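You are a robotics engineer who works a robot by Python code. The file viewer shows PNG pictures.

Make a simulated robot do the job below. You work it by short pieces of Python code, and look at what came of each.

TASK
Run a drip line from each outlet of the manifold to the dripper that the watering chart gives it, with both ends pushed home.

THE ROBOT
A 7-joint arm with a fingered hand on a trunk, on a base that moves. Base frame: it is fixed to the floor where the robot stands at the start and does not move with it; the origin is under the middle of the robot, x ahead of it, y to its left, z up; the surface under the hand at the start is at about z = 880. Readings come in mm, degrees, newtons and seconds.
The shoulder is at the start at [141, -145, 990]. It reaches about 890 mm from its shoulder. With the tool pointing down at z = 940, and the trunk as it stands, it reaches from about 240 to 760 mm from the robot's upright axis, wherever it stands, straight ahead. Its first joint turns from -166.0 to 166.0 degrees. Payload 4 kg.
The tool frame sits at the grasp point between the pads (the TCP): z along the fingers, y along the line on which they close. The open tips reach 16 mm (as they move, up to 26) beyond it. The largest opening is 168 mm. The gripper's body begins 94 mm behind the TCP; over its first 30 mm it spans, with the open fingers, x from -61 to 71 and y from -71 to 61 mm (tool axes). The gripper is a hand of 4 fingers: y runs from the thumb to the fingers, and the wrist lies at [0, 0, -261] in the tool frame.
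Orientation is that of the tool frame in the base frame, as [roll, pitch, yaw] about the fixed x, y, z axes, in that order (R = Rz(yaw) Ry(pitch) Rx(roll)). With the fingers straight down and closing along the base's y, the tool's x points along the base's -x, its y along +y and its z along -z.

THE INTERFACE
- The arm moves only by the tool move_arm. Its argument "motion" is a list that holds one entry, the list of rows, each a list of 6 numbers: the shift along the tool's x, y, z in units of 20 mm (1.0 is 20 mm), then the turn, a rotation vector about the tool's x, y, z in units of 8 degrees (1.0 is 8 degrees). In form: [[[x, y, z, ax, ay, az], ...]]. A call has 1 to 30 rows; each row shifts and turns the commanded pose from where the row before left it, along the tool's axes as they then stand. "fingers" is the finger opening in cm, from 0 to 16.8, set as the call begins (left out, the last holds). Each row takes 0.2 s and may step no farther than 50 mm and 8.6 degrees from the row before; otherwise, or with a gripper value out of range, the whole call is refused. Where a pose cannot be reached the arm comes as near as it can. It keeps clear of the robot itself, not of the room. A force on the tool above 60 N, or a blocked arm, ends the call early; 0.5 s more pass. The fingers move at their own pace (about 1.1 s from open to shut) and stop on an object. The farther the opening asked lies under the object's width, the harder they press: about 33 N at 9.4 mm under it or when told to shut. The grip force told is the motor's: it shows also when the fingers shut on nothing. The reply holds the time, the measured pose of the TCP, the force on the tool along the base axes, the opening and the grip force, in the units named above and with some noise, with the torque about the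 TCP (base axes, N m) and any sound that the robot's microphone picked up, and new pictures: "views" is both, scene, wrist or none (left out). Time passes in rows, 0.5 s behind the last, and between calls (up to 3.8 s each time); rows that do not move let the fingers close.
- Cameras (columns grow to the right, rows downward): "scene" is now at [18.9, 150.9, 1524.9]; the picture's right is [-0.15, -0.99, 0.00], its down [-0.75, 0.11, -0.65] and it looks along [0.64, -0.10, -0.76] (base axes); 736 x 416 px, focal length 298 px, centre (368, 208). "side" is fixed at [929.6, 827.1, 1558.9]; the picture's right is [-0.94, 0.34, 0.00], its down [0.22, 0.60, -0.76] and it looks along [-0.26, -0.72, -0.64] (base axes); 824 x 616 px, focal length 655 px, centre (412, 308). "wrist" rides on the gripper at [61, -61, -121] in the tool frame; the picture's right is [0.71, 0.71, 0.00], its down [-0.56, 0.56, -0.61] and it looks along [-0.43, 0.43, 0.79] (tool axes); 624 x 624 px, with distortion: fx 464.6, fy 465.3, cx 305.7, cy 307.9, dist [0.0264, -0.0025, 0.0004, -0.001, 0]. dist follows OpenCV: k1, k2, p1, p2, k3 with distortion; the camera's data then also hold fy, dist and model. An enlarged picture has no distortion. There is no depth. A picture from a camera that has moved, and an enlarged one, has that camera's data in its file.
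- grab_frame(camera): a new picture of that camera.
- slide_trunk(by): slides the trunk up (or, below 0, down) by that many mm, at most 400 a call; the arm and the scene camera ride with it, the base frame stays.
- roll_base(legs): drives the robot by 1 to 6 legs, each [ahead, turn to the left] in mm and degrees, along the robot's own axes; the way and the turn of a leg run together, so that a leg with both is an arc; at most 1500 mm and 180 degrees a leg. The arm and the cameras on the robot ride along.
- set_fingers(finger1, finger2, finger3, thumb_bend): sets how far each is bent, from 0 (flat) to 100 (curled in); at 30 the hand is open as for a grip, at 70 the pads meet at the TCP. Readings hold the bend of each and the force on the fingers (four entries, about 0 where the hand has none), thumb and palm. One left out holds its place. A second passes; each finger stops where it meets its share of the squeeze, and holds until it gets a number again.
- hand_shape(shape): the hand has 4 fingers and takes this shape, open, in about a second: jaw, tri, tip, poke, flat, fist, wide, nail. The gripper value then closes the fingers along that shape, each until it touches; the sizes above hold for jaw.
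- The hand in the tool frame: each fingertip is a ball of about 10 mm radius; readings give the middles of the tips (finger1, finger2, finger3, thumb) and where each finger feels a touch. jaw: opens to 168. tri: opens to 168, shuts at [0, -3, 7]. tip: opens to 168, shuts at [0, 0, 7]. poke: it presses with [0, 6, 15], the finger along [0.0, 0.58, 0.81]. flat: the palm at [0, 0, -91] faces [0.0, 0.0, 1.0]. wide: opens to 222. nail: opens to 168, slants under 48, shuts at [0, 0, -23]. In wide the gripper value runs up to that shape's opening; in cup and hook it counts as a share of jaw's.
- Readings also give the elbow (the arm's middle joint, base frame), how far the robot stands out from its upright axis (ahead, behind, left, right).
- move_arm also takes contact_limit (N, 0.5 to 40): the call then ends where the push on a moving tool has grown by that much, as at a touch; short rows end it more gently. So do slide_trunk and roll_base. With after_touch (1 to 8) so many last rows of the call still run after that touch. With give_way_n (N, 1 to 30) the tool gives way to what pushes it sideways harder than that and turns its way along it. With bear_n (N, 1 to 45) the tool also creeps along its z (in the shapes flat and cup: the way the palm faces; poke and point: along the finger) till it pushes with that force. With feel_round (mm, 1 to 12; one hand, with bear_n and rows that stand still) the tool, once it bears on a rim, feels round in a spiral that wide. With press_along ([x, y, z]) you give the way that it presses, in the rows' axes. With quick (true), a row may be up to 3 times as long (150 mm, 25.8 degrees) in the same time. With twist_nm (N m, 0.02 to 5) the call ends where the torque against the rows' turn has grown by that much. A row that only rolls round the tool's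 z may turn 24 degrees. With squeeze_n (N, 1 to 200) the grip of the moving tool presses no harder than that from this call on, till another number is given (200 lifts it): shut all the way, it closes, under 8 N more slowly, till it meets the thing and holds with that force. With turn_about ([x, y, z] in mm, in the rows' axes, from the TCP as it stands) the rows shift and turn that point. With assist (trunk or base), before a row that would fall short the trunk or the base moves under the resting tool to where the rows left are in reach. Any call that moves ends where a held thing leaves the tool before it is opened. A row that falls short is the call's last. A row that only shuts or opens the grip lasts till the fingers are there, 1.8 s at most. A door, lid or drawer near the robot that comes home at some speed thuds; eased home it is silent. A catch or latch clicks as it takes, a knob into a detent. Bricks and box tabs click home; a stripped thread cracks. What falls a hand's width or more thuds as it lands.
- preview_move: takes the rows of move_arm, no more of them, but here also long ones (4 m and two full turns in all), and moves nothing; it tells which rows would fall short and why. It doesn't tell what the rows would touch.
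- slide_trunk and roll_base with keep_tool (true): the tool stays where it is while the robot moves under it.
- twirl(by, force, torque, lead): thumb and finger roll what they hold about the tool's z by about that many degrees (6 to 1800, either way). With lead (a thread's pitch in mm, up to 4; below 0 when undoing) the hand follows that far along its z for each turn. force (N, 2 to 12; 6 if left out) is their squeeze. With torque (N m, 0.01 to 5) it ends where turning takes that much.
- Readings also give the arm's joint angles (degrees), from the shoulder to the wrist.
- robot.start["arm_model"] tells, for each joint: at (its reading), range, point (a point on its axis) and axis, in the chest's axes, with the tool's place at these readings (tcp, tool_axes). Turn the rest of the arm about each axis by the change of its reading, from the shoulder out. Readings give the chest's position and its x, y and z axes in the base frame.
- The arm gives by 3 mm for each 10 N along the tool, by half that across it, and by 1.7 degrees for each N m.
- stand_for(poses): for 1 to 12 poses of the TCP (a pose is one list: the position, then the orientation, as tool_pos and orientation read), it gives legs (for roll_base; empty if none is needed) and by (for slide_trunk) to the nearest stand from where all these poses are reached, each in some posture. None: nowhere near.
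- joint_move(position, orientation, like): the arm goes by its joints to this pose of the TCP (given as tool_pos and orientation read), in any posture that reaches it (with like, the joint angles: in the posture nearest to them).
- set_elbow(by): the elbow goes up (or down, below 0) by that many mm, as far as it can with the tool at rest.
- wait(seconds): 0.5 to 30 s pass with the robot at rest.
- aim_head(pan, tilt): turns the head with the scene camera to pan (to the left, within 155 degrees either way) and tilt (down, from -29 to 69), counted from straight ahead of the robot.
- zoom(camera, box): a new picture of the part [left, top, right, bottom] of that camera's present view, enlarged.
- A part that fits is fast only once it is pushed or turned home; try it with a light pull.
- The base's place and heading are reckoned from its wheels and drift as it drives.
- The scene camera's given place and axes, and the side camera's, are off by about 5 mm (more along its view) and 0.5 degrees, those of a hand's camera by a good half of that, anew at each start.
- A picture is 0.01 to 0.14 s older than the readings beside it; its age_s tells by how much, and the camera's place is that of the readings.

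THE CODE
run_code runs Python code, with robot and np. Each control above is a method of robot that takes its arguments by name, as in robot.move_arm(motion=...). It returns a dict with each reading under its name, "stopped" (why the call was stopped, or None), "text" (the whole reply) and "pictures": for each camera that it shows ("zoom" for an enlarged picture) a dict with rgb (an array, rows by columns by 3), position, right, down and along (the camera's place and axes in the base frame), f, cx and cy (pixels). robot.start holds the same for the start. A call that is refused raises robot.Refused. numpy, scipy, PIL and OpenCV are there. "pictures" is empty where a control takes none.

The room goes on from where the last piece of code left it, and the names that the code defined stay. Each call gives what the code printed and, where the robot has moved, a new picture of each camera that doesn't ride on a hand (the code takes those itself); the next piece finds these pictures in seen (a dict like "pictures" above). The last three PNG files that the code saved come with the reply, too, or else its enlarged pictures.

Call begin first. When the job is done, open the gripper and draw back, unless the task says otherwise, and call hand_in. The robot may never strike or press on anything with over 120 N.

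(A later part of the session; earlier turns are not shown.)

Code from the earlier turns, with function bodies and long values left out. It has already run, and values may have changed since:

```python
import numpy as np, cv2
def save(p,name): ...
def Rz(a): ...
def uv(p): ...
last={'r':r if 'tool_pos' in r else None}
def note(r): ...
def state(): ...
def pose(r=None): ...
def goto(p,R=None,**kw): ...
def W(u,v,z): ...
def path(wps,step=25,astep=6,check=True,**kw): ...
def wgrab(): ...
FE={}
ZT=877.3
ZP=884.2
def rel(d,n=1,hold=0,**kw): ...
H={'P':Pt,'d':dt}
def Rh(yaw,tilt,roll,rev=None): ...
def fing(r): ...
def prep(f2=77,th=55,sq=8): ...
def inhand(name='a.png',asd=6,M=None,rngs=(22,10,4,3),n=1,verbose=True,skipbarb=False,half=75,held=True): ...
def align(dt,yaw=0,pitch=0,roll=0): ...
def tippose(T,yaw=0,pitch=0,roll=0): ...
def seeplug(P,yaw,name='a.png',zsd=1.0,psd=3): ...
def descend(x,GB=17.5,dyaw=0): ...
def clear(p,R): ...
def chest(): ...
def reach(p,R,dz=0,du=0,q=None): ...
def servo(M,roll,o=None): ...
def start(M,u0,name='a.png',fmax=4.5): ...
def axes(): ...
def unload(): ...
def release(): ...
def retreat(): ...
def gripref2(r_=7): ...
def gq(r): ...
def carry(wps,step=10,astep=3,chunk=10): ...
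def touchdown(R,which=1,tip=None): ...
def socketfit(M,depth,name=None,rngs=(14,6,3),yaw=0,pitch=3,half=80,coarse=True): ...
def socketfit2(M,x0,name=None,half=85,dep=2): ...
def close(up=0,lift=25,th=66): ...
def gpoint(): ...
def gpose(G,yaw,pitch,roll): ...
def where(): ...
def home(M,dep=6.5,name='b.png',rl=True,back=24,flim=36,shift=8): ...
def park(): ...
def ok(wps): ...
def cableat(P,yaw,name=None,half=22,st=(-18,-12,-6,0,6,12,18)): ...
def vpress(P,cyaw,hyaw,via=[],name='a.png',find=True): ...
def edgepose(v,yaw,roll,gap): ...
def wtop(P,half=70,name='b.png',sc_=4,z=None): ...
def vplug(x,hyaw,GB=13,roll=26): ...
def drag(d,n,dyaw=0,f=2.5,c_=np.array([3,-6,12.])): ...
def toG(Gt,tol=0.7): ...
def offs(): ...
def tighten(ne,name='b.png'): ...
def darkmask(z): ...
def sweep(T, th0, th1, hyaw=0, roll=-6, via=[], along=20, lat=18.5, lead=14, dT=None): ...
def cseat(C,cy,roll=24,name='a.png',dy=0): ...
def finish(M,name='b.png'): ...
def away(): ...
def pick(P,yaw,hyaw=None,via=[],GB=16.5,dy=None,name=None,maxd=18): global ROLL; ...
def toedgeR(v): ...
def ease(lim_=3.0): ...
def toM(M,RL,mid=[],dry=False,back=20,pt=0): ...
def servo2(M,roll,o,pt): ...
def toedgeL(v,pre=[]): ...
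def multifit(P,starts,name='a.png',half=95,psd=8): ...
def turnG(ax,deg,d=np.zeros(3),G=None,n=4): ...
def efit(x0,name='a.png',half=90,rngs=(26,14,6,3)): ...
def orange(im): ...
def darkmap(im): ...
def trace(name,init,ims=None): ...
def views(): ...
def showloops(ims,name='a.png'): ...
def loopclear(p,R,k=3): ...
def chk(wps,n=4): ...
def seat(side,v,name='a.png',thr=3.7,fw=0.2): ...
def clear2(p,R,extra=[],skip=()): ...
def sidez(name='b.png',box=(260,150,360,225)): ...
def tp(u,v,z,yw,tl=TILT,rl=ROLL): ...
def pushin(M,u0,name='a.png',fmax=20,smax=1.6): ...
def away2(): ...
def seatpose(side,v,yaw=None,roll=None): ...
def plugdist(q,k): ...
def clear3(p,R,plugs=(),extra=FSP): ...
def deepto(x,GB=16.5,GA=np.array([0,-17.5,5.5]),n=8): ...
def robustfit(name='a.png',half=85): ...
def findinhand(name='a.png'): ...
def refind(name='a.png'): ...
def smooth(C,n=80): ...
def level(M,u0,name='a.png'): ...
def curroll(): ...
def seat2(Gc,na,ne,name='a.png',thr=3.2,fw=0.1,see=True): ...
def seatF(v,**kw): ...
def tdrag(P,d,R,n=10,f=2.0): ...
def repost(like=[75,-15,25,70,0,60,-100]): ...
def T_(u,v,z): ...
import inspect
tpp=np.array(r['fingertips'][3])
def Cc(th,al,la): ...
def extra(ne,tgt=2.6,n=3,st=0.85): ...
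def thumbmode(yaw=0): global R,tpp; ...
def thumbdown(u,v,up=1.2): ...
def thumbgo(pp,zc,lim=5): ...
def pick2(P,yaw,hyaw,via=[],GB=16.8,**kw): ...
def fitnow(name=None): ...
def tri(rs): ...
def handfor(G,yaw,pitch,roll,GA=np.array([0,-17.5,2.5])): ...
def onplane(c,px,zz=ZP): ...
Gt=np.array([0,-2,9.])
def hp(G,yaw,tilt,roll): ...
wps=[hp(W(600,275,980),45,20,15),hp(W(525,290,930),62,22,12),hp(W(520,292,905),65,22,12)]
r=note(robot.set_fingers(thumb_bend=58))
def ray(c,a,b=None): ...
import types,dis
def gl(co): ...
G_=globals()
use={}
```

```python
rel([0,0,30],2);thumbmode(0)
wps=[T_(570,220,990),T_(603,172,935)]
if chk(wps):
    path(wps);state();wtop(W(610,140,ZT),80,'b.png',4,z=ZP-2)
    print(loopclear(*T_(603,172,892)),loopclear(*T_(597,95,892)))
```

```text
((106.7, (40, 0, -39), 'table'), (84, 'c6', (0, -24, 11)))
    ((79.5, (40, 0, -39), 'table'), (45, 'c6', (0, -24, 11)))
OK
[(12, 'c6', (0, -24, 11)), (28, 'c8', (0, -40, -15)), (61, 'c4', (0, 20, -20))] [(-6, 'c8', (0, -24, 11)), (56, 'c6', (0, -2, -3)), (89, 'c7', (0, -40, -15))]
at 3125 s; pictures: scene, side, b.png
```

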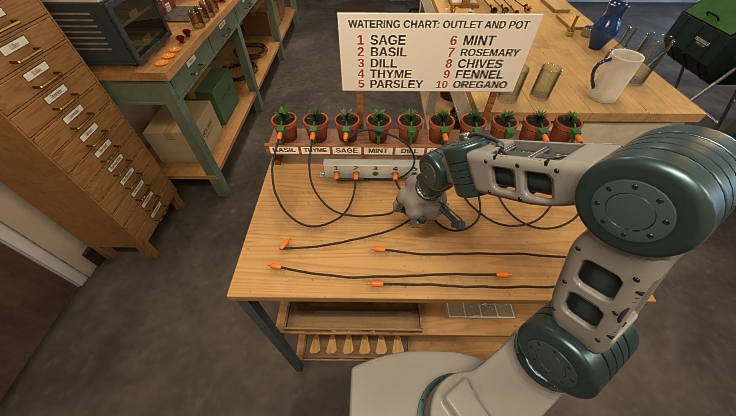

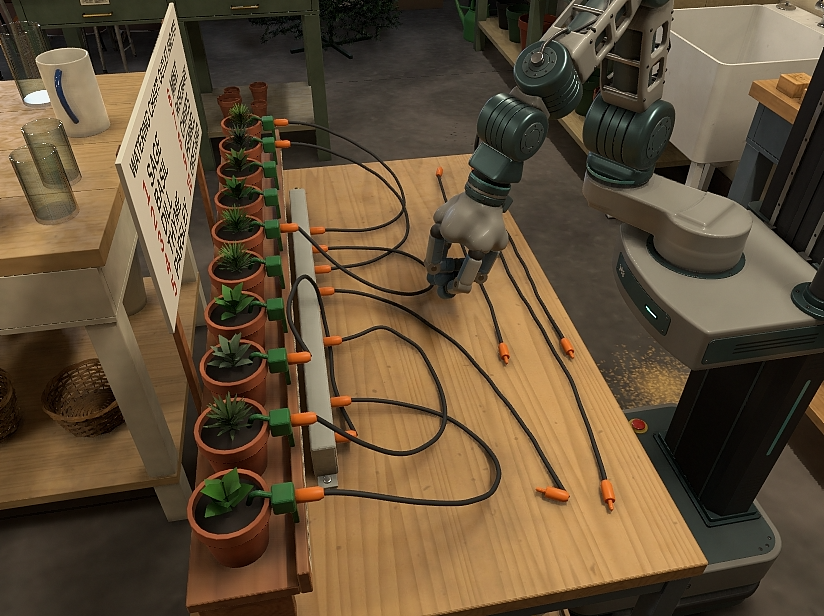

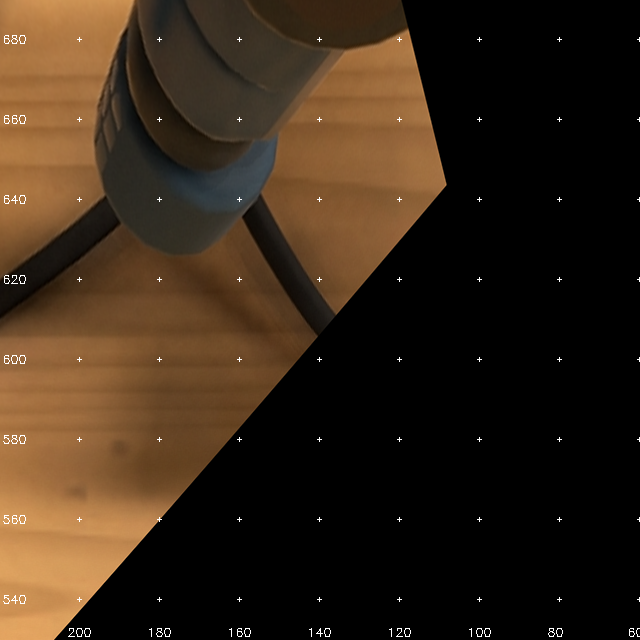

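```python
goto(*T_(612,172,897));state()
r=path([T_(612,120,895),T_(608,62,894)],step=6,contact_limit=4);print(uv(pose()[0]+pose()[1]@tpp),r['finger forces'])
rel(W(-3,12,2),2);rel([0,0,70],4);goto(*T_(540,280,1010));state()
sidez('c.png',(270,170,500,345))
```

```text
[607.9  60.6 892.5] [0.0, 0.1, 0.1, 0.0, 0.0, 0.0]
at 3136 s; pictures: scene, side, c.png
```

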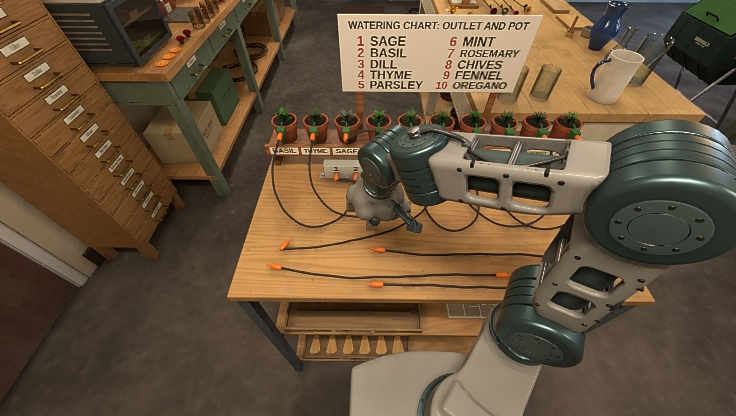

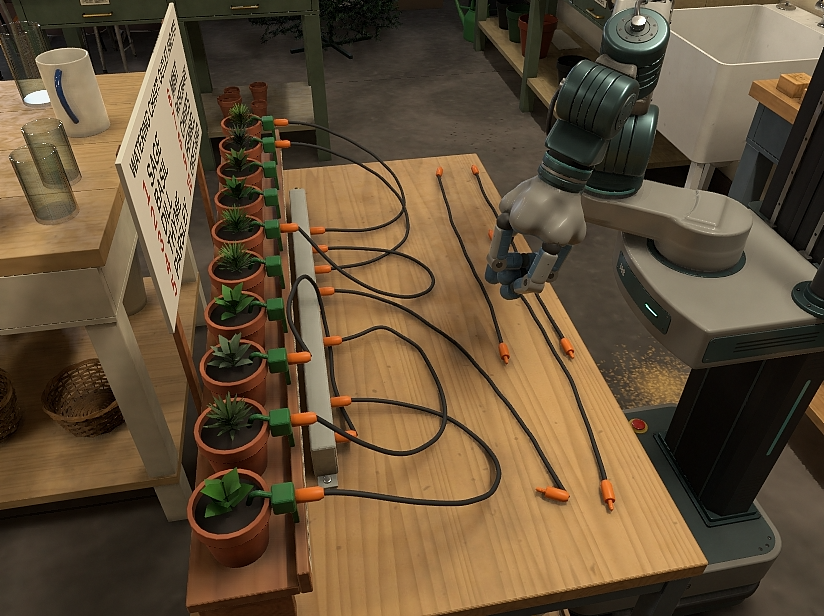

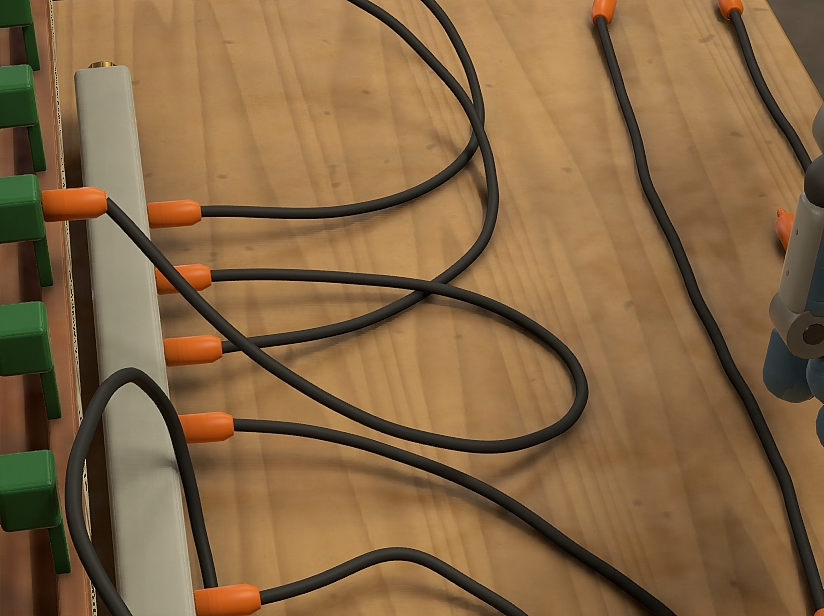

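```python
prep(78,56,8)
o=pick2(W(524,305,ZP),84,76,via=[(W(530,270,990),Rh(45,22,15))],GB=17.3)
for v in (330,345,360):
  for hd in (76,84):
    wps=[gpose(W(600,330,960),72,2,26),gpose(W(725,v,965),72,3,33),gpose(W(783,v,952),hd,4,43)]
    print(v,hd);chk(wps)
```

```text
plug [525.5 314.  884.2] [83.9  0.5] q 0.88 159 159 j [53.0, -120.3, 2.2, 142.1, 22.2, 8.6, -101.9]
dy -8 (239.4, (0, -58, -45), 'manifold') OK
STOP stopped in row 13: the force on the tool changed by as much as was asked; the commanded po
err [0.4 1.1 5.4] [0.0, 0.0, 0.0, 0.0, 0.1, 0.0]
b 78.0 56.0 tips [-3.6, -5.3] [-39.2, 6.2] ff 0.0 0.1 touch [None, None] None F [-0.6  0.6  0.3]
b 77.0 63.0 tips [-3.6, -5.3] [-28.3, 9.7] ff 2.8 7.6 touch [[-4.5, -6.3, 1.4], [4.1, -27.4, 16.1]] 27.1 F [ 1.7 -0.   5.3]
b 77.0 64.0 tips [-2.6, -5.5] [-27.8, 8.8] ff 5.8 5.6 touch [[-3.0, -7.2, 3.2], [0.9, -19.5, 7.3]] 13.5 F [ 0.4  0.8 -0.5]
gq [-4.6  8.7]
fit 88 91 tries 1 yaw,pitch [75.7  4.3] G [  0.  -12.4   9.9] GB 14.8 offs 8.5 d [-0.95, 0.13, 0.29]
  f2 [505.3 302.5 915.6] th [533.5 295.9 914. ] G [521.3 302.3 906.9] [  0.  -12.4   9.9]
offs 8.5
330 76
    ((45.5, (0, 46, -38), 'table'), (37, 'c6', (0, -24, 11)))
    ((80.3, (0, 46, -38), 'table'), (72, 'c2', (0, -24, 11)))
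    ((37.4, (-16, 0, -25), 'manifold'), (30, 'c1', (0, -58, -45)))
OK
330 84
    ((45.5, (0, 46, -38), 'table'), (37, 'c6', (0, -24, 11)))
    ((80.3, (0, 46, -38), 'table'), (72, 'c2', (0, -24, 11)))
    ((38.4, (40, 0, -39), 'manifold'), (26, 'c1', (0, -58, -45)))
OK
345 76
    ((45.5, (0, 46, -38), 'table'), (37, 'c6', (0, -24, 11)))
    ((80.3, (0, 46, -38), 'table'), (65, 'c2', (0, -24, 11)))
    ((37.4, (-16, 0, -25), 'manifold'), (30, 'c1', (0, -58, -45)))
OK
345 84
    ((45.5, (0, 46, -38), 'table'), (37, 'c6', (0, -24, 11)))
    ((80.3, (0, 46, -38), 'table'), (65, 'c2', (0, -24, 11)))
    ((38.4, (40, 0, -39), 'manifold'), (27, 'c1', (0, -58, -45)))
OK
360 76
    ((45.5, (0, 46, -38), 'table'), (37, 'c6', (0, -24, 11)))
    ((80.3, (0, 46, -38), 'table'), (60, 'c2', (0, -24, 11)))
    ((37.4, (-16, 0, -25), 'manifold'), (30, 'c1', (0, -58, -45)))
OK
360 84
    ((45.5, (0, 46, -38), 'table'), (37, 'c6', (0, -24, 11)))
    ((80.3, (0, 46, -38), 'table'), (60, 'c2', (0, -24, 11)))
    ((38.4, (40, 0, -39), 'manifold'), (27, 'c1', (0, -58, -45)))
OK
at 3153 s; pictures: scene, side, a.png
```

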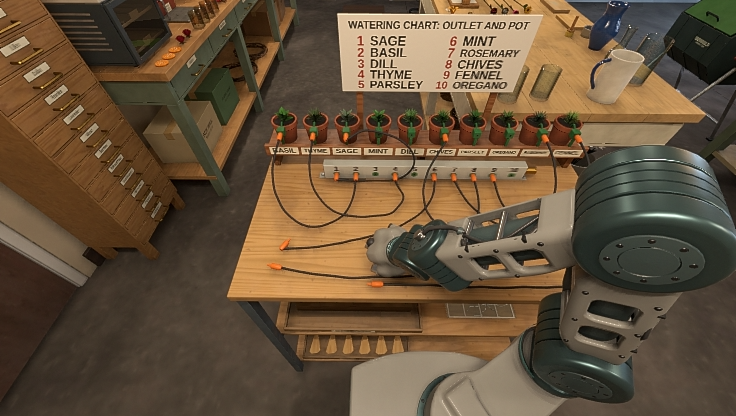

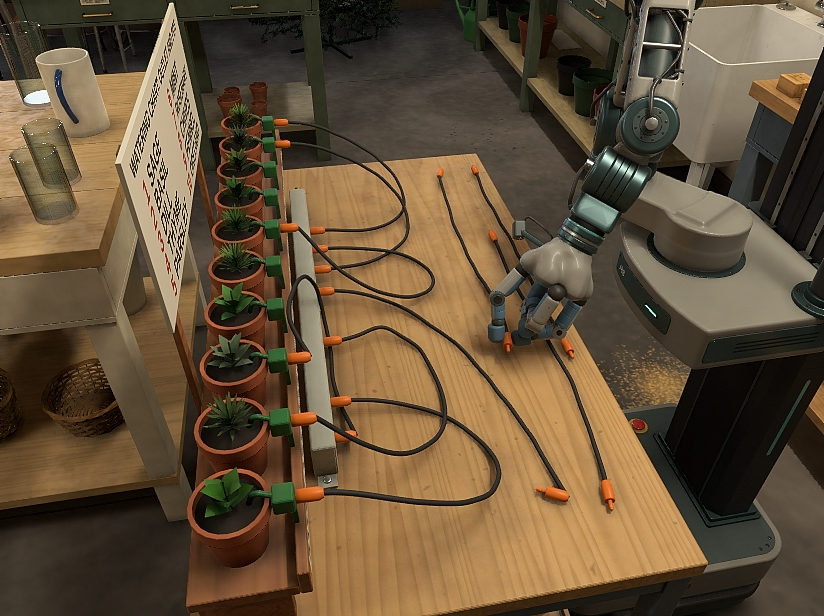

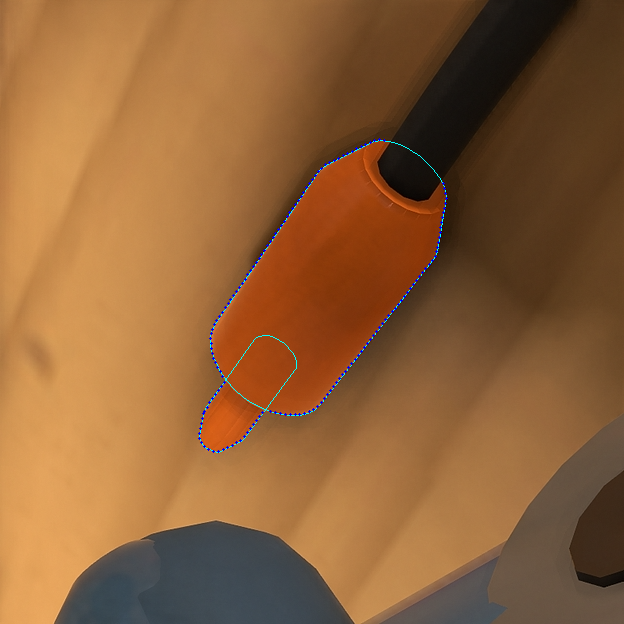

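```python
v=330
wps=[gpose(W(600,325,940),72,9,26),gpose(W(725,v,962),70,14,33),gpose(W(784,v,953),80,12,41)]
if chk(wps):
    carry(wps);state();o=fitnow('a.png');where();print(np.round(H['d'],2).tolist());sidez('c.png',(260,140,560,400))
```

```text
((40.2, (0, 46, -38), 'table'), (33, 'c6', (0, -24, 11)))
    ((66.7, (0, 46, -38), 'table'), (57, 'c4', (0, -24, 11)))
    ((38.0, (40, 0, -39), 'manifold'), (27, 'c1', (0, -58, -45)))
OK
  c [618.  349.9 946.4] ff 5.5 5.2 13.0 [-4.2  8.7] F [-0.3 -0.5 -0.7]
  c [715.  353.4 966.2] ff 5.7 5.3 13.0 [-4.2  9.2] F [ 0.2 -0.1 -0.1]
  c [788.7 355.1 960. ] ff 5.7 5.2 12.5 [-4.3  7.9] F [ 0.6  0.5 -0.2]
   G [  0.  -11.8  10.5] offs 8.9 GB 14.4 103 [77.9 16.6] b 77.0 64.0 [-2.6, -5.5] [-26.2, 8.9] ff 5.6 5.4 [ 1.1 -0.9  0.2]
  f2 [765.6 327.1 957. ] th [792.3 322.6 962.6] G [783.5 328.4 952.6] [  0.  -11.8  10.5]
[-0.97, 0.06, 0.25]
at 3162 s; pictures: scene, side, a.png, c.png
```

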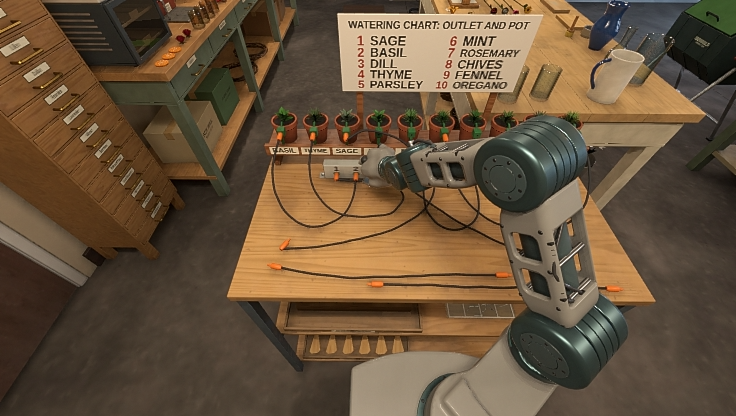

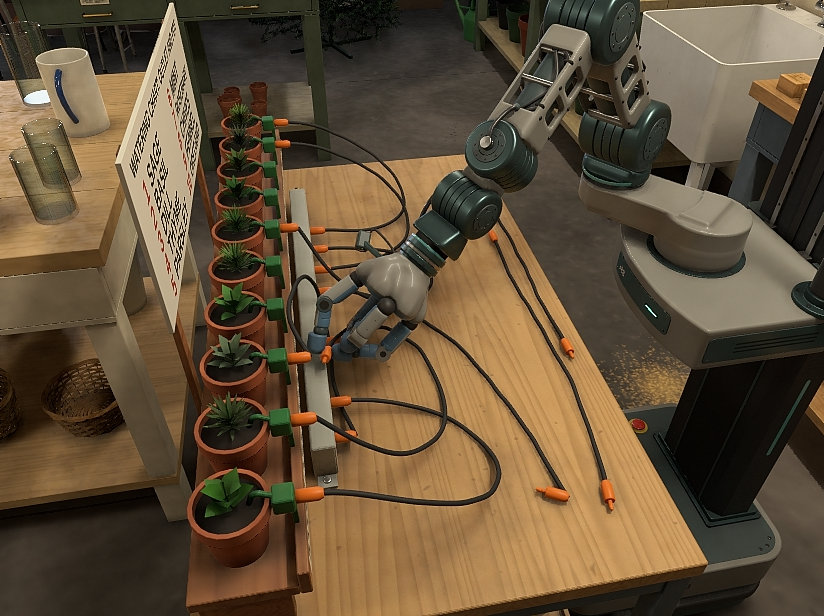

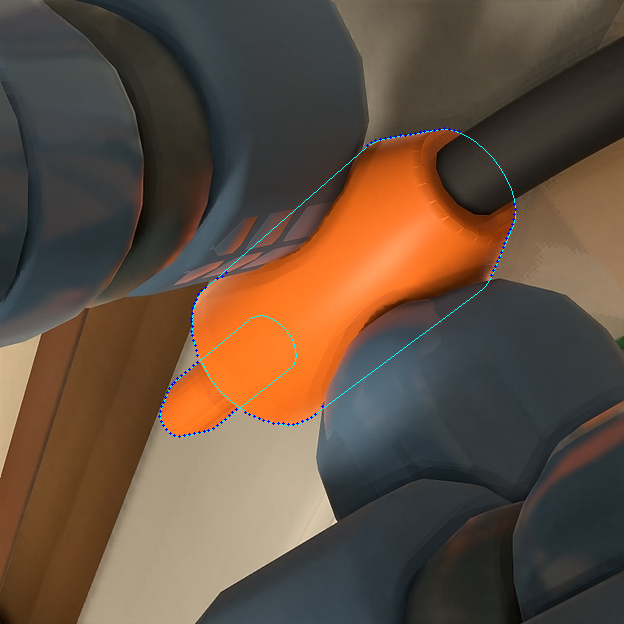

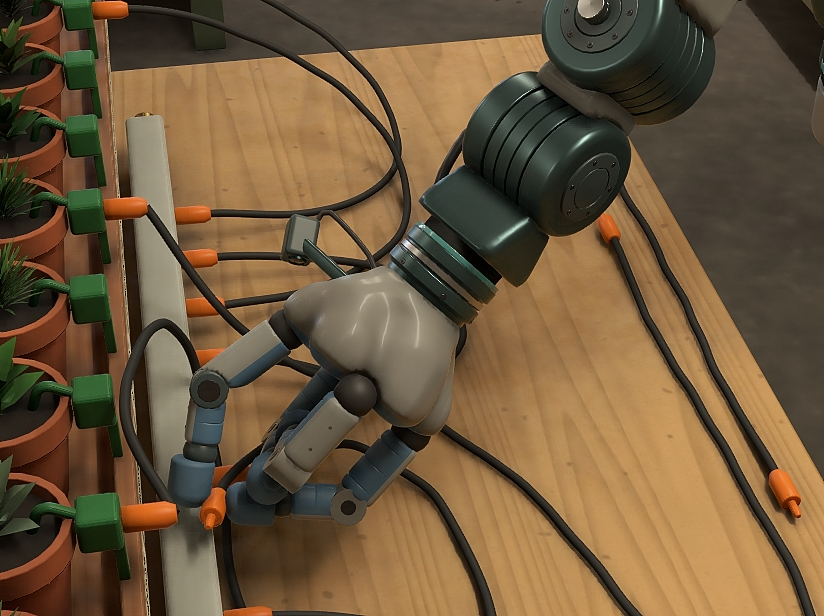

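```python
def seat3(v,Gu=785.7,thr=3.9,fw=-0.05,fmax=7.5):
    ne=W(-0.15,0,0.989)
    toG(W(Gu,v,949));r=rel([0,0,-11],11,contact_limit=2.0);r=state();o=fitnow();where()
    r=rel([0,0,0],1,squeeze_n=2.5)
    for i in range(12):
        d=pose()[1]@H['d'];st=1.2 if offs()>6.5 else 0.85
        r=rel(-st*ne+fw*d,1,hold=2);o=fitnow()
        if offs()<thr or np.linalg.norm(last['r']['contact_force'])>fmax or gpoint()[1]>18.3: break
    where();save(o['im'],'a.png');print(np.round(H['d'],2).tolist());return ne
ne=seat3(v)
```

```text
STOP stopped in row 8: the force on the tool changed by as much as was asked; the commanded pos
   G [  0.  -11.8  10.6] offs 8.9 GB 14.4 93 [76.9 14.7] b 77.0 64.0 [-2.6, -5.5] [-26.2, 8.9] ff 6.0 5.5 [-0.1  1.  -0.1]
  f2 [768.1 330.4 947.8] th [794.8 325.9 953.4] G [786.1 331.7 943.4] [  0.  -11.8  10.6]
   G [  0.  -11.8  10.7] offs 9.0 GB 14.5 92 [76.6 13.5] b 77.0 64.0 [-2.6, -5.5] [-26.2, 8.9] ff 3.8 3.9 [-0.6  0.7  1.9]
   G [  0.  -12.   10.4] offs 8.7 GB 14.6 86 [75.5 10.6] b 77.0 64.0 [-2.6, -5.5] [-26.2, 8.9] ff 3.9 4.1 [0.1 0.7 3.4]
   G [  0.  -12.3  10. ] offs 8.7 GB 14.6 81 [74.8  8.9] b 77.0 64.0 [-4.1, -5.4] [-27.2, 9.1] ff 4.7 4.4 [-0.1  0.9  3.9]
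   G [  0.  -12.3   9.7] offs 8.4 GB 14.7 82 [74.7  8.9] b 77.0 64.0 [-4.1, -5.4] [-27.2, 9.1] ff 5.3 4.6 [-0.9  0.9  4.6]
   G [  0.  -13.    8.6] offs 7.3 GB 15.3 83 [74.7  8.5] b 77.0 64.0 [-3.8, -6.2] [-27.2, 9.1] ff 6.0 4.9 [-0.8  0.8  6.4]
   G [  0.  -13.3   8.2] offs 6.9 GB 15.4 82 [74.7  8.3] b 78.0 64.0 [-3.8, -6.2] [-27.2, 9.1] ff 6.2 5.2 [-0.6 -0.1  5.8]
   G [  0.  -14.3   6.3] offs 5.0 GB 16.5 95 [76.1 10.3] b 78.0 64.0 [-3.8, -6.2] [-28.2, 9.1] ff 6.5 3.4 [-2.4  0.8  4.7]
   G [  0.  -14.8   5.4] offs 4.0 GB 16.9 100 [76.8 11.4] b 78.0 64.0 [-3.8, -6.2] [-28.2, 9.1] ff 7.1 3.3 [-4.2  0.   4.6]
   G [  0.  -14.9   5.2] offs 3.7 GB 17.0 101 [76.9 11.4] b 78.0 64.0 [-3.8, -6.2] [-28.2, 9.1] ff 7.1 3.7 [-3.5  1.8  4.5]
  f2 [768.2 329.1 940.7] th [796.1 324.6 946.4] G [784.1 328.6 940.7] [  0.  -14.9   5.2]
[-0.94, 0.1, 0.33]
at 3178 s; pictures: scene, side, a.png
```

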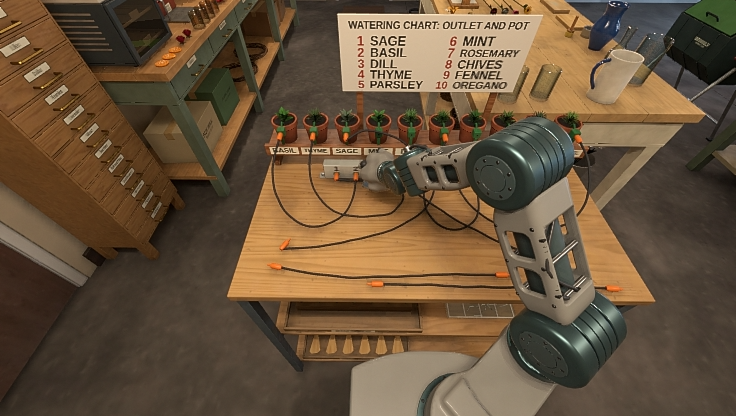

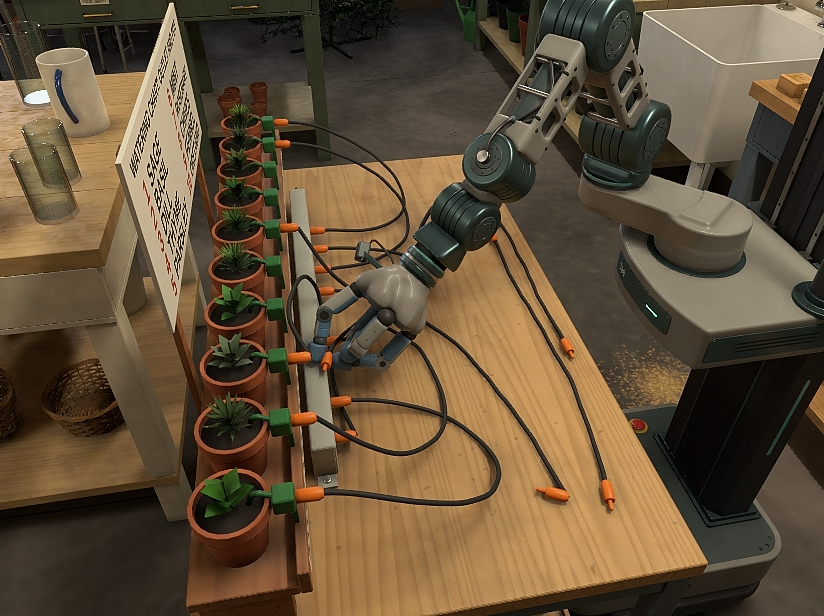

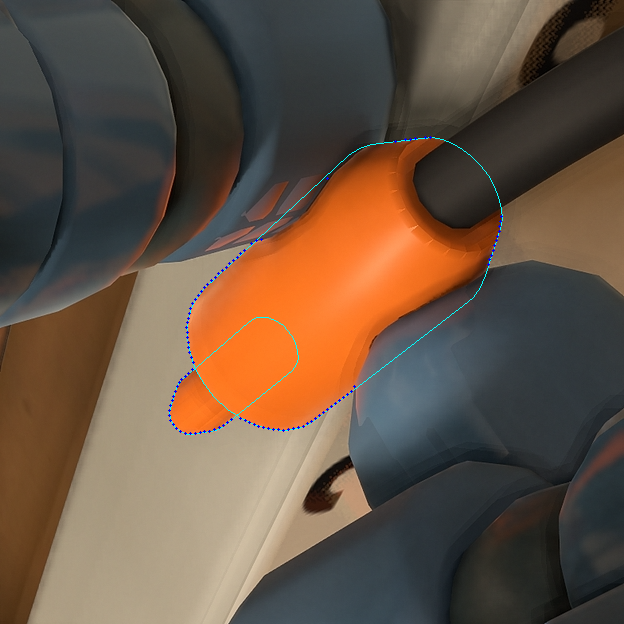

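```python
r=rel(-0.7*ne,1,hold=2);o=fitnow()
ne=W(-0.25,0,0.968);ease();o=tighten(ne);print(np.round(H['d'],2).tolist())
M=FE['M5']
for pt in (2,6):
  for RL in (-20,-15,-10):
    w_=tippose(M+W(8,0,0),0,pt,RL);print(pt,RL,clear(*w_),loopclear(*w_,3))
```

```text
G [  0.  -15.2   4.7] offs 3.2 GB 17.0 101 [76.8 11.8] b 78.0 63.0 [-3.8, -6.2] [-28.2, 9.1] ff 5.0 4.9 [-3.2  1.5  5.8]
eased [-2.   1.2  3.5]
b 77.0 63.0 tips [-3.4, -5.1] [-29.6, 10.4] ff 1.0 1.6 touch [[-0.5, -6.5, -7.3], [0.6, -23.8, 8.6]] 23.5 F [-1.  -0.4  1.1]
b 78.0 65.0 tips [-4.0, -6.3] [-27.6, 11.1] ff 2.8 4.9 touch [[0.9, -7.8, -4.5], [1.8, -25.3, 11.6]] 23.8 F [ 0.1 -0.7  3. ]
b 77.0 66.0 tips [-3.8, -3.9] [-27.0, 12.0] ff 4.7 7.7 touch [[0.9, -10.1, -0.6], [1.8, -22.6, 12.3]] 18.0 F [ 0.2 -1.   3.2]
b 77.0 67.0 tips [-3.1, -4.9] [-26.1, 11.2] ff 7.5 11.7 touch [[0.7, -8.6, -0.3], [1.8, -21.6, 11.1]] 17.3 F [ 1.2 -0.5  4.5]
b 77.0 67.0 tips [-2.0, -4.4] [-23.8, 11.3] ff 10.3 10.0 touch [[0.7, -7.9, -1.1], [0.1, -19.9, 6.2]] 14.1 F [ 0.3 -0.  -0.4]
b 77.0 67.0 tips [-2.0, -4.4] [-23.8, 11.3] ff 10.2 10.1 touch [[1.0, -7.5, -1.2], [0.1, -19.7, 6.1]] 14.2 F [ 0.1 -0.3  0. ]
fit 72 72 tries 19 yaw,pitch [77.7  7.1] G [  0.  -13.3   5.8] GB 17.8 offs 1.7 d [-0.92, 0.16, 0.37]
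  f2 [763.7 329.6 952.5] th [790.  325.9 956. ] G [778.8 328.1 952.9] [  0.  -13.3   5.8]
gq [-5.5  3.2] offs 1.7
[-0.92, 0.16, 0.37]
2 -20 (4.8, (-28, 0, -33), 'manifold') [(3, 'c1', (-28, 0, -33)), (8, 'c8', (0, -52, -70)), (17, 'c6', (0, -58, -45))]
2 -15 (5.0, (-28, 0, -33), 'manifold') [(-1, 'c1', (-40, 0, -42)), (4, 'c8', (0, -52, -70)), (18, 'c6', (0, -40, -15))]
2 -10 (5.0, (-28, 0, -33), 'manifold') [(-6, 'c1', (-40, 0, -42)), (0, 'c8', (0, -52, -70)), (20, 'c6', (0, -40, -15))]
6 -20 (6.1, (-28, 0, -33), 'manifold') [(5, 'c1', (-40, 0, -42)), (9, 'c8', (0, -52, -70)), (13, 'c6', (0, -58, -45))]
6 -15 (6.3, (-28, 0, -33), 'manifold') [(1, 'c1', (-40, 0, -42)), (4, 'c8', (0, -52, -70)), (17, 'c6', (0, -40, -15))]
6 -10 (6.3, (-28, 0, -33), 'manifold') [(-3, 'c1', (-40, 0, -42)), (0, 'c8', (0, -52, -70)), (19, 'c6', (0, -40, -15))]
at 3192 s; pictures: scene, side, b.png
```

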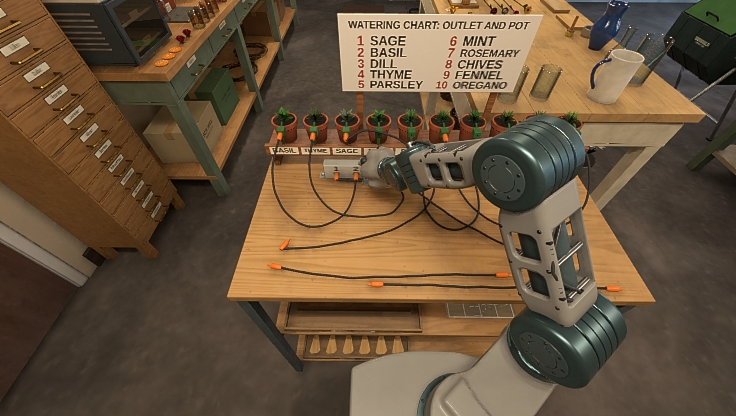

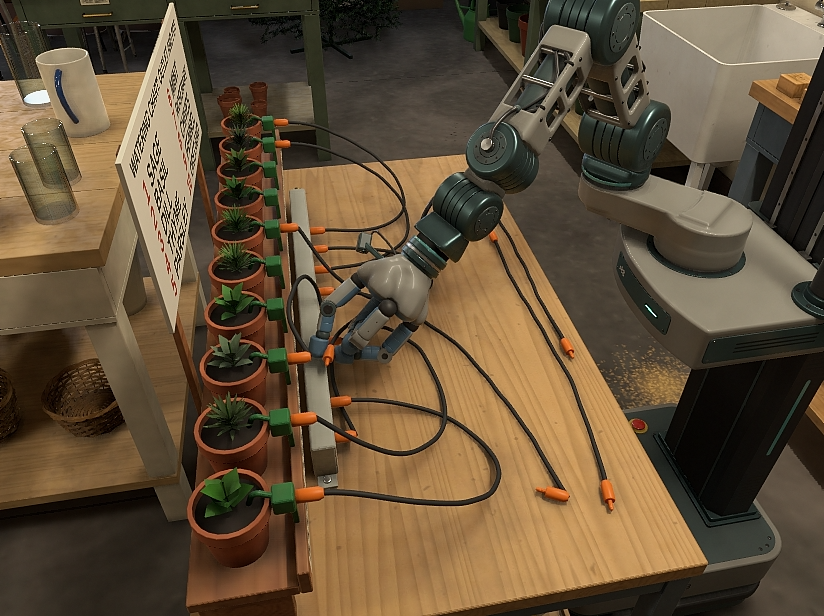

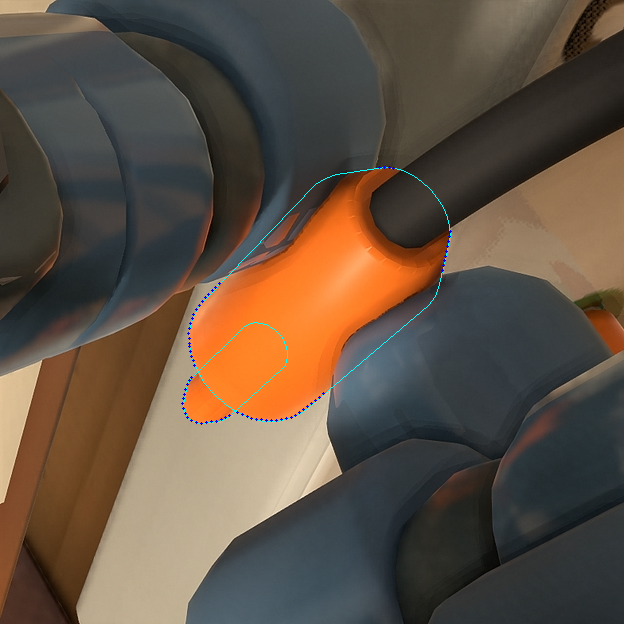

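```python
RL=-17;pt=4
mid=[gpose(W(745,320,958),60,10,32),gpose(W(722,265,945),28,10,8),gpose(W(722,212,925),6,7,-13)]
wps=mid+[tippose(M+W(-36,2,3),0,pt,RL),tippose(M+W(-20,0,0),0,pt,RL),tippose(M+W(20,0,0),0,pt,RL)]
chk(wps)
if ok(wps)=='OK':
    carry(wps[:3]);state();o=fitnow();print(np.round(H['d'],2).tolist());sidez('c.png',(260,140,560,400))
```

```text
((45.6, (-16, 0, -25), 'manifold'), (39, 'c1', (0, -58, -45)))
    ((67.4, (-16, 0, -25), 'manifold'), (30, 'c4', (0, -24, 11)))
    ((55.0, (-28, 0, -33), 'manifold'), (3, 'c8', (0, -40, -15)))
    ((42.0, (40, 0, -39), 'table'), (0, 'c8', (0, -40, -15)))
    ((27.8, (-40, 0, -42), 'manifold'), (10, 'c8', (0, -40, -15)))
    ((-4.1, (-16, 0, -25), 'manifold'), (-5, 'c1', (-16, 0, -25)))
OK
  c [757.6 331.2 961.2] ff 10.3 10.1 12.9 [-6.5  3.2] F [-0.7 -0.1 -0.8]
  c [749.6 279.  950.4] ff 10.2 10.1 14.3 [-4.4  3.2] F [ 0.7 -0.2 -0.3]
  c [752.2 216.6 928.3] ff 10.3 10.3 14.8 [-3.8  2.9] F [ 0.1  0.2 -0.4]
   G [  0.  -13.3   5.6] offs 2.0 GB 17.6 81 [7.4 9. ] b 77.0 67.0 [-3.4, -4.8] [-23.8, 11.3] ff 10.3 10.3 [ 0.1 -0.1 -0.2]
[-0.92, 0.19, 0.34]
at 3201 s; pictures: scene, side, c.png
```

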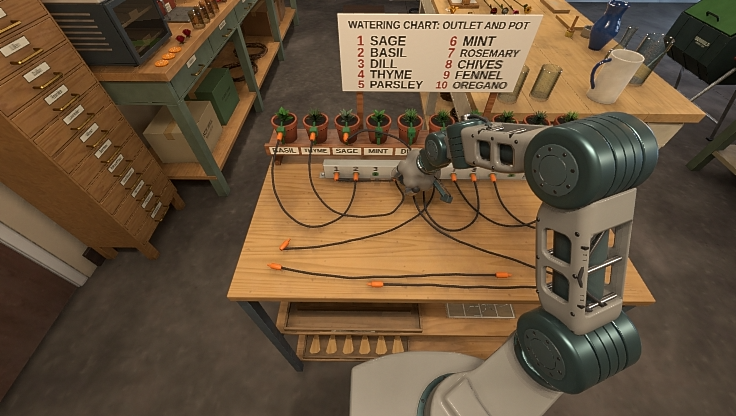

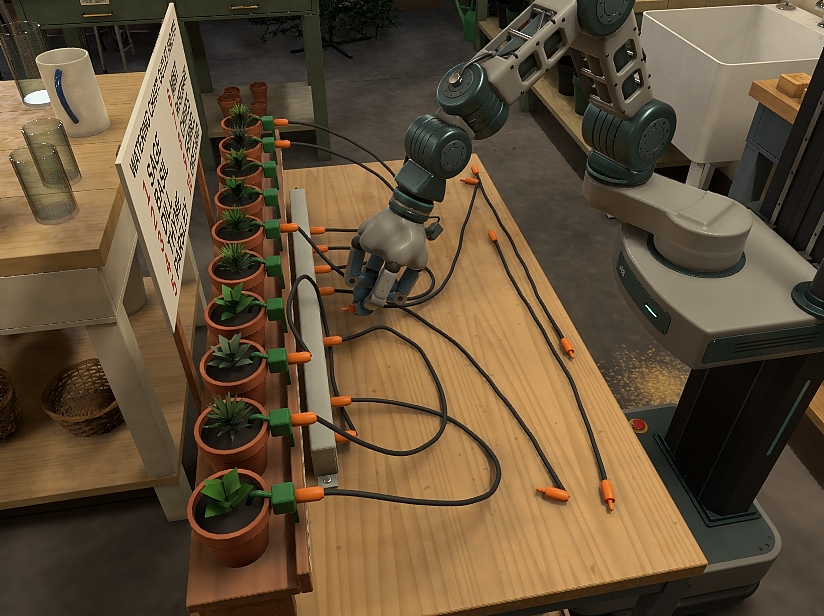

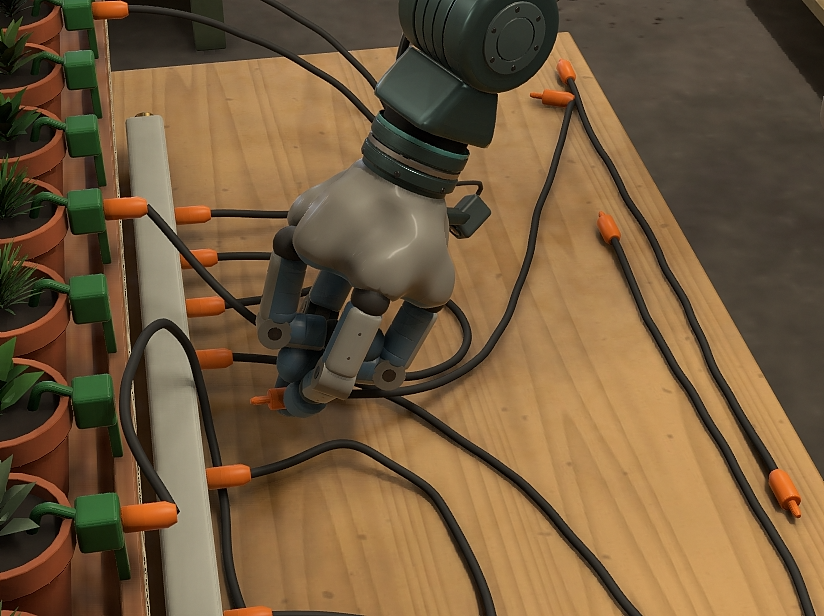

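```python
carry([tippose(M+W(-34,2,3),0,pt,RL),tippose(M+W(-20,0,0),0,pt,RL)]);state()
o=inhand('b.png',M=M,half=90);print(o['hs'],offs(),last['r']['finger forces'],last['r']['joint angles']);sidez('c.png',(270,215,430,335))
```

```text
c [762.  190.  902.4] ff 10.8 11.4 13.9 [-4.9  2.7] F [-0.4  0.2  0.3]
inhand tip [-27.2  -7.5  15.9] yaw,pitch [0.7 3.8] GB 19.3 G-c [1.3 0.4 3.1] n 68 66
 hole-M [-0.   1.1 -0.3] 0.9 tip-hole [-21.1  -0.6   0.8]
0.8952853679656982 2.1 [0.0, 10.7, 0.0, 0.0, 11.2, 0.0] [55.3, -71.3, 28.9, 102.5, -5.7, 21.7, -57.4]
at 3203 s; pictures: scene, side, b.png, c.png
```

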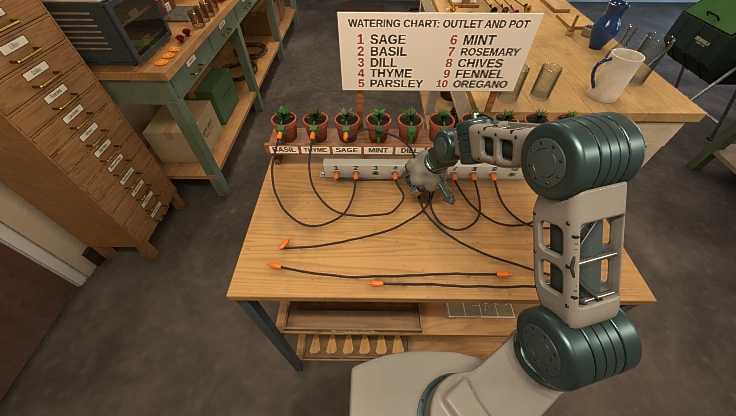

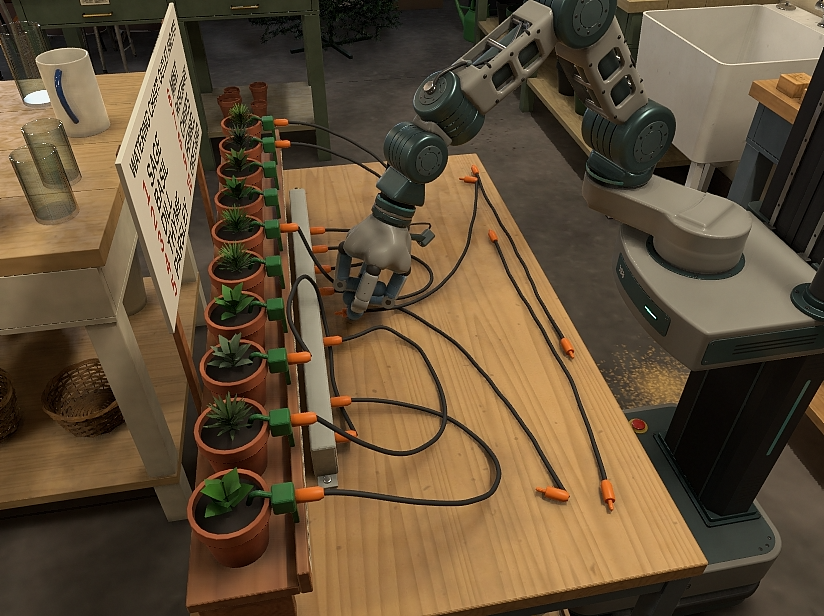

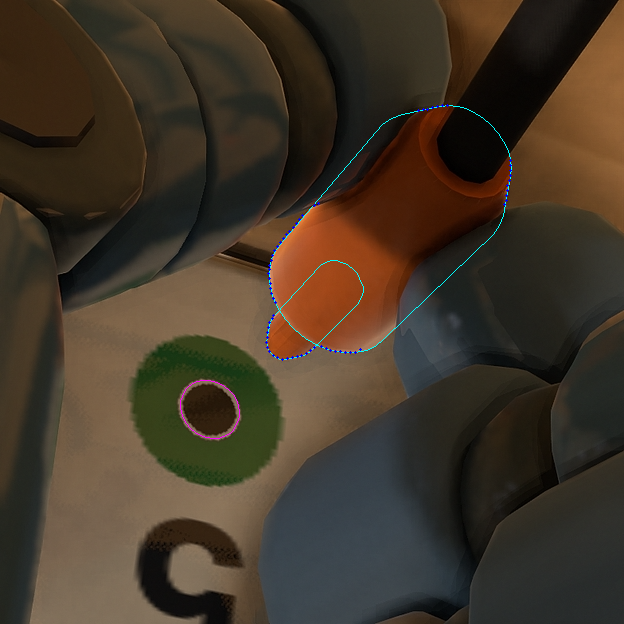

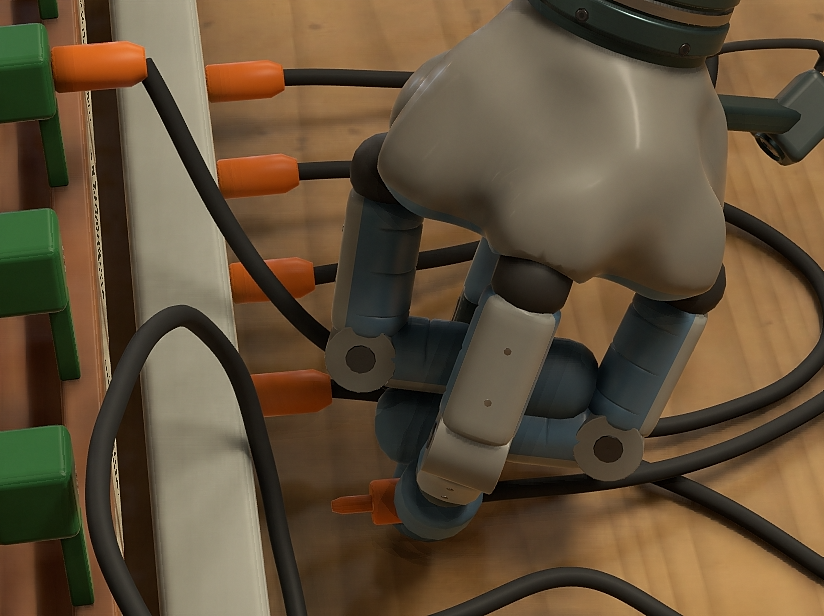

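```python
o,u0=servo2(M,RL,o,pt); o,dep=level(M,u0,name='b.png');print(last['r']['finger forces'])
```

```text
tip-hole [-7.4  0.2  0.3] 0.84 88 [0.8 3.9]
  tip-hole [-4.1 -0.   0.5] 0.68 87 [0.9 3.9]
STOP stopped in row 10: the force on the tool changed by as much as was asked; the commanded po
b 75.0 67.0 tips [-0.4, -2.0] [-22.8, 11.0] ff 8.9 9.4 touch [[0.4, -5.6, 0.5], [0.2, -18.1, 7.1]] 14.1 F [-0.5 -0.2  0. ]
  depth [-0.   3.8 -3.4] [ 6.5 -1.5] 35 [-0.5  0.1 -0.5]
  depth [-1.1  3.6 -3.6] [ 7.1 -2.8] 32 [-4.2 -0.2  0.3]
[0.0, 9.1, 0.0, 0.1, 9.9, 0.0]
at 3211 s; pictures: scene, side, b.png
```

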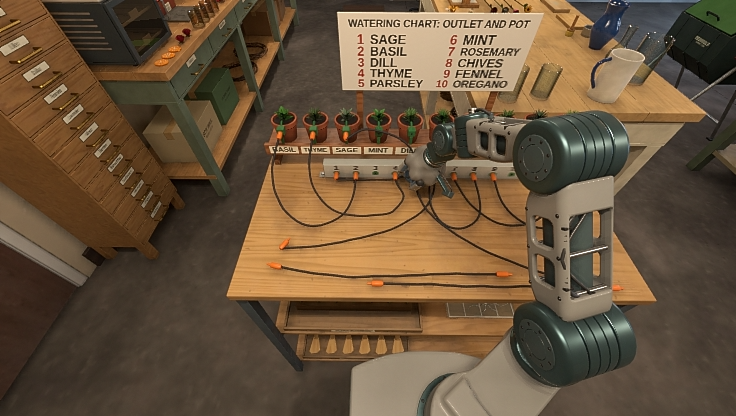

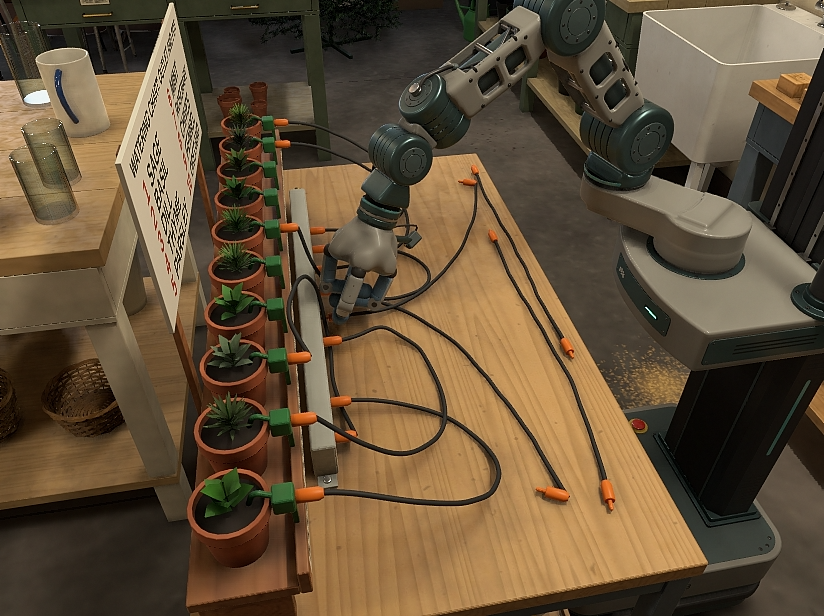

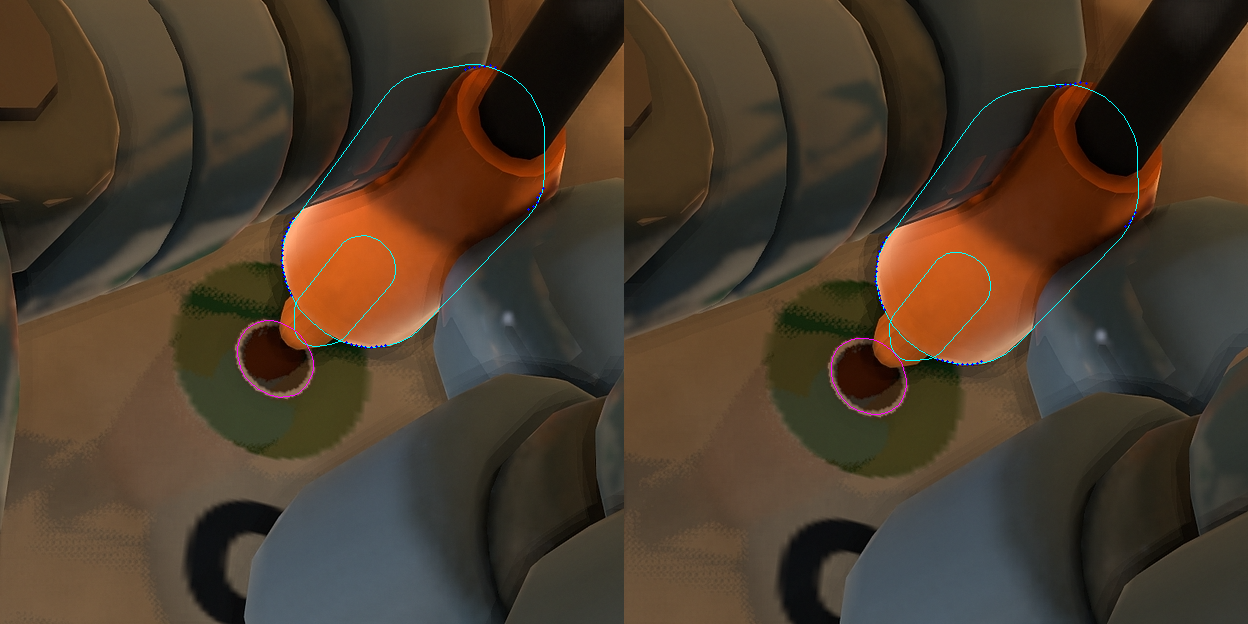

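```python
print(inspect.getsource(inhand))
pc0=pose()[0].copy();Fc=last['r']['contact_force']
r=rel(W(-5,0,0),3,hold=2);fing(r);o=refind('a.png');o=inhand('b.png',M=M,rngs=(10,4,3));print(offs(),np.round(H['d'],2).tolist(),uv(pose()[0]-pc0))
```

```text
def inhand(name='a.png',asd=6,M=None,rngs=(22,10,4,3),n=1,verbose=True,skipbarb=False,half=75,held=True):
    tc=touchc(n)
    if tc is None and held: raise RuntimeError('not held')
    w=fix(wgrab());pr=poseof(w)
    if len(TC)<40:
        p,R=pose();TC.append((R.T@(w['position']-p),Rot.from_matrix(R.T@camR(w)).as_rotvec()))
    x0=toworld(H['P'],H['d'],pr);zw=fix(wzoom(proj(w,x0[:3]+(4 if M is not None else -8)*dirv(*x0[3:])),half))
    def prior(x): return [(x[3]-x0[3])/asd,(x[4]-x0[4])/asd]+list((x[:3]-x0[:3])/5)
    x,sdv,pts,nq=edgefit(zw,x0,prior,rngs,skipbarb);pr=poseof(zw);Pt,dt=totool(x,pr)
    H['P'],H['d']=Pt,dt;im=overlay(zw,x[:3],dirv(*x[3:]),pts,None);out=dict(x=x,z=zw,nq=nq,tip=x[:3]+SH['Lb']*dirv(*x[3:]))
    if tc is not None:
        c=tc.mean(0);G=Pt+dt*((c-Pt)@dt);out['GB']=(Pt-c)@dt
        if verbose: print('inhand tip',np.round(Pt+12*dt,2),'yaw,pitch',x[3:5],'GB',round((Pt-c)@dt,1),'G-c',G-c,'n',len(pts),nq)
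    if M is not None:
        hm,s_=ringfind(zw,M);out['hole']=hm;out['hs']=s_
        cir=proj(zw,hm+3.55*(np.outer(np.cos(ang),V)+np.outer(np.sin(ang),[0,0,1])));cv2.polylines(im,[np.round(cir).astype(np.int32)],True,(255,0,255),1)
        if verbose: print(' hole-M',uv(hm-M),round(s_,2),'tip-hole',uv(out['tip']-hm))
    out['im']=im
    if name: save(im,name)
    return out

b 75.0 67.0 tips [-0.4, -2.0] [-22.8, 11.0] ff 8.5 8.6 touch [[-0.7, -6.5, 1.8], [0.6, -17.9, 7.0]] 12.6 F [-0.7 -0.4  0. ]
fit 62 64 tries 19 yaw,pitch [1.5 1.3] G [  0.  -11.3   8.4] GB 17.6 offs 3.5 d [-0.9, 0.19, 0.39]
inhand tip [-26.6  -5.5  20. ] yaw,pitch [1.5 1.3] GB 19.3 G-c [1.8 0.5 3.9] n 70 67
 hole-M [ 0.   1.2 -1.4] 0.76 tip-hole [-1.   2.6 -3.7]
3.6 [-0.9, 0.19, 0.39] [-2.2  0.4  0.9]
at 3214 s; pictures: scene, side, a.png, b.png
```

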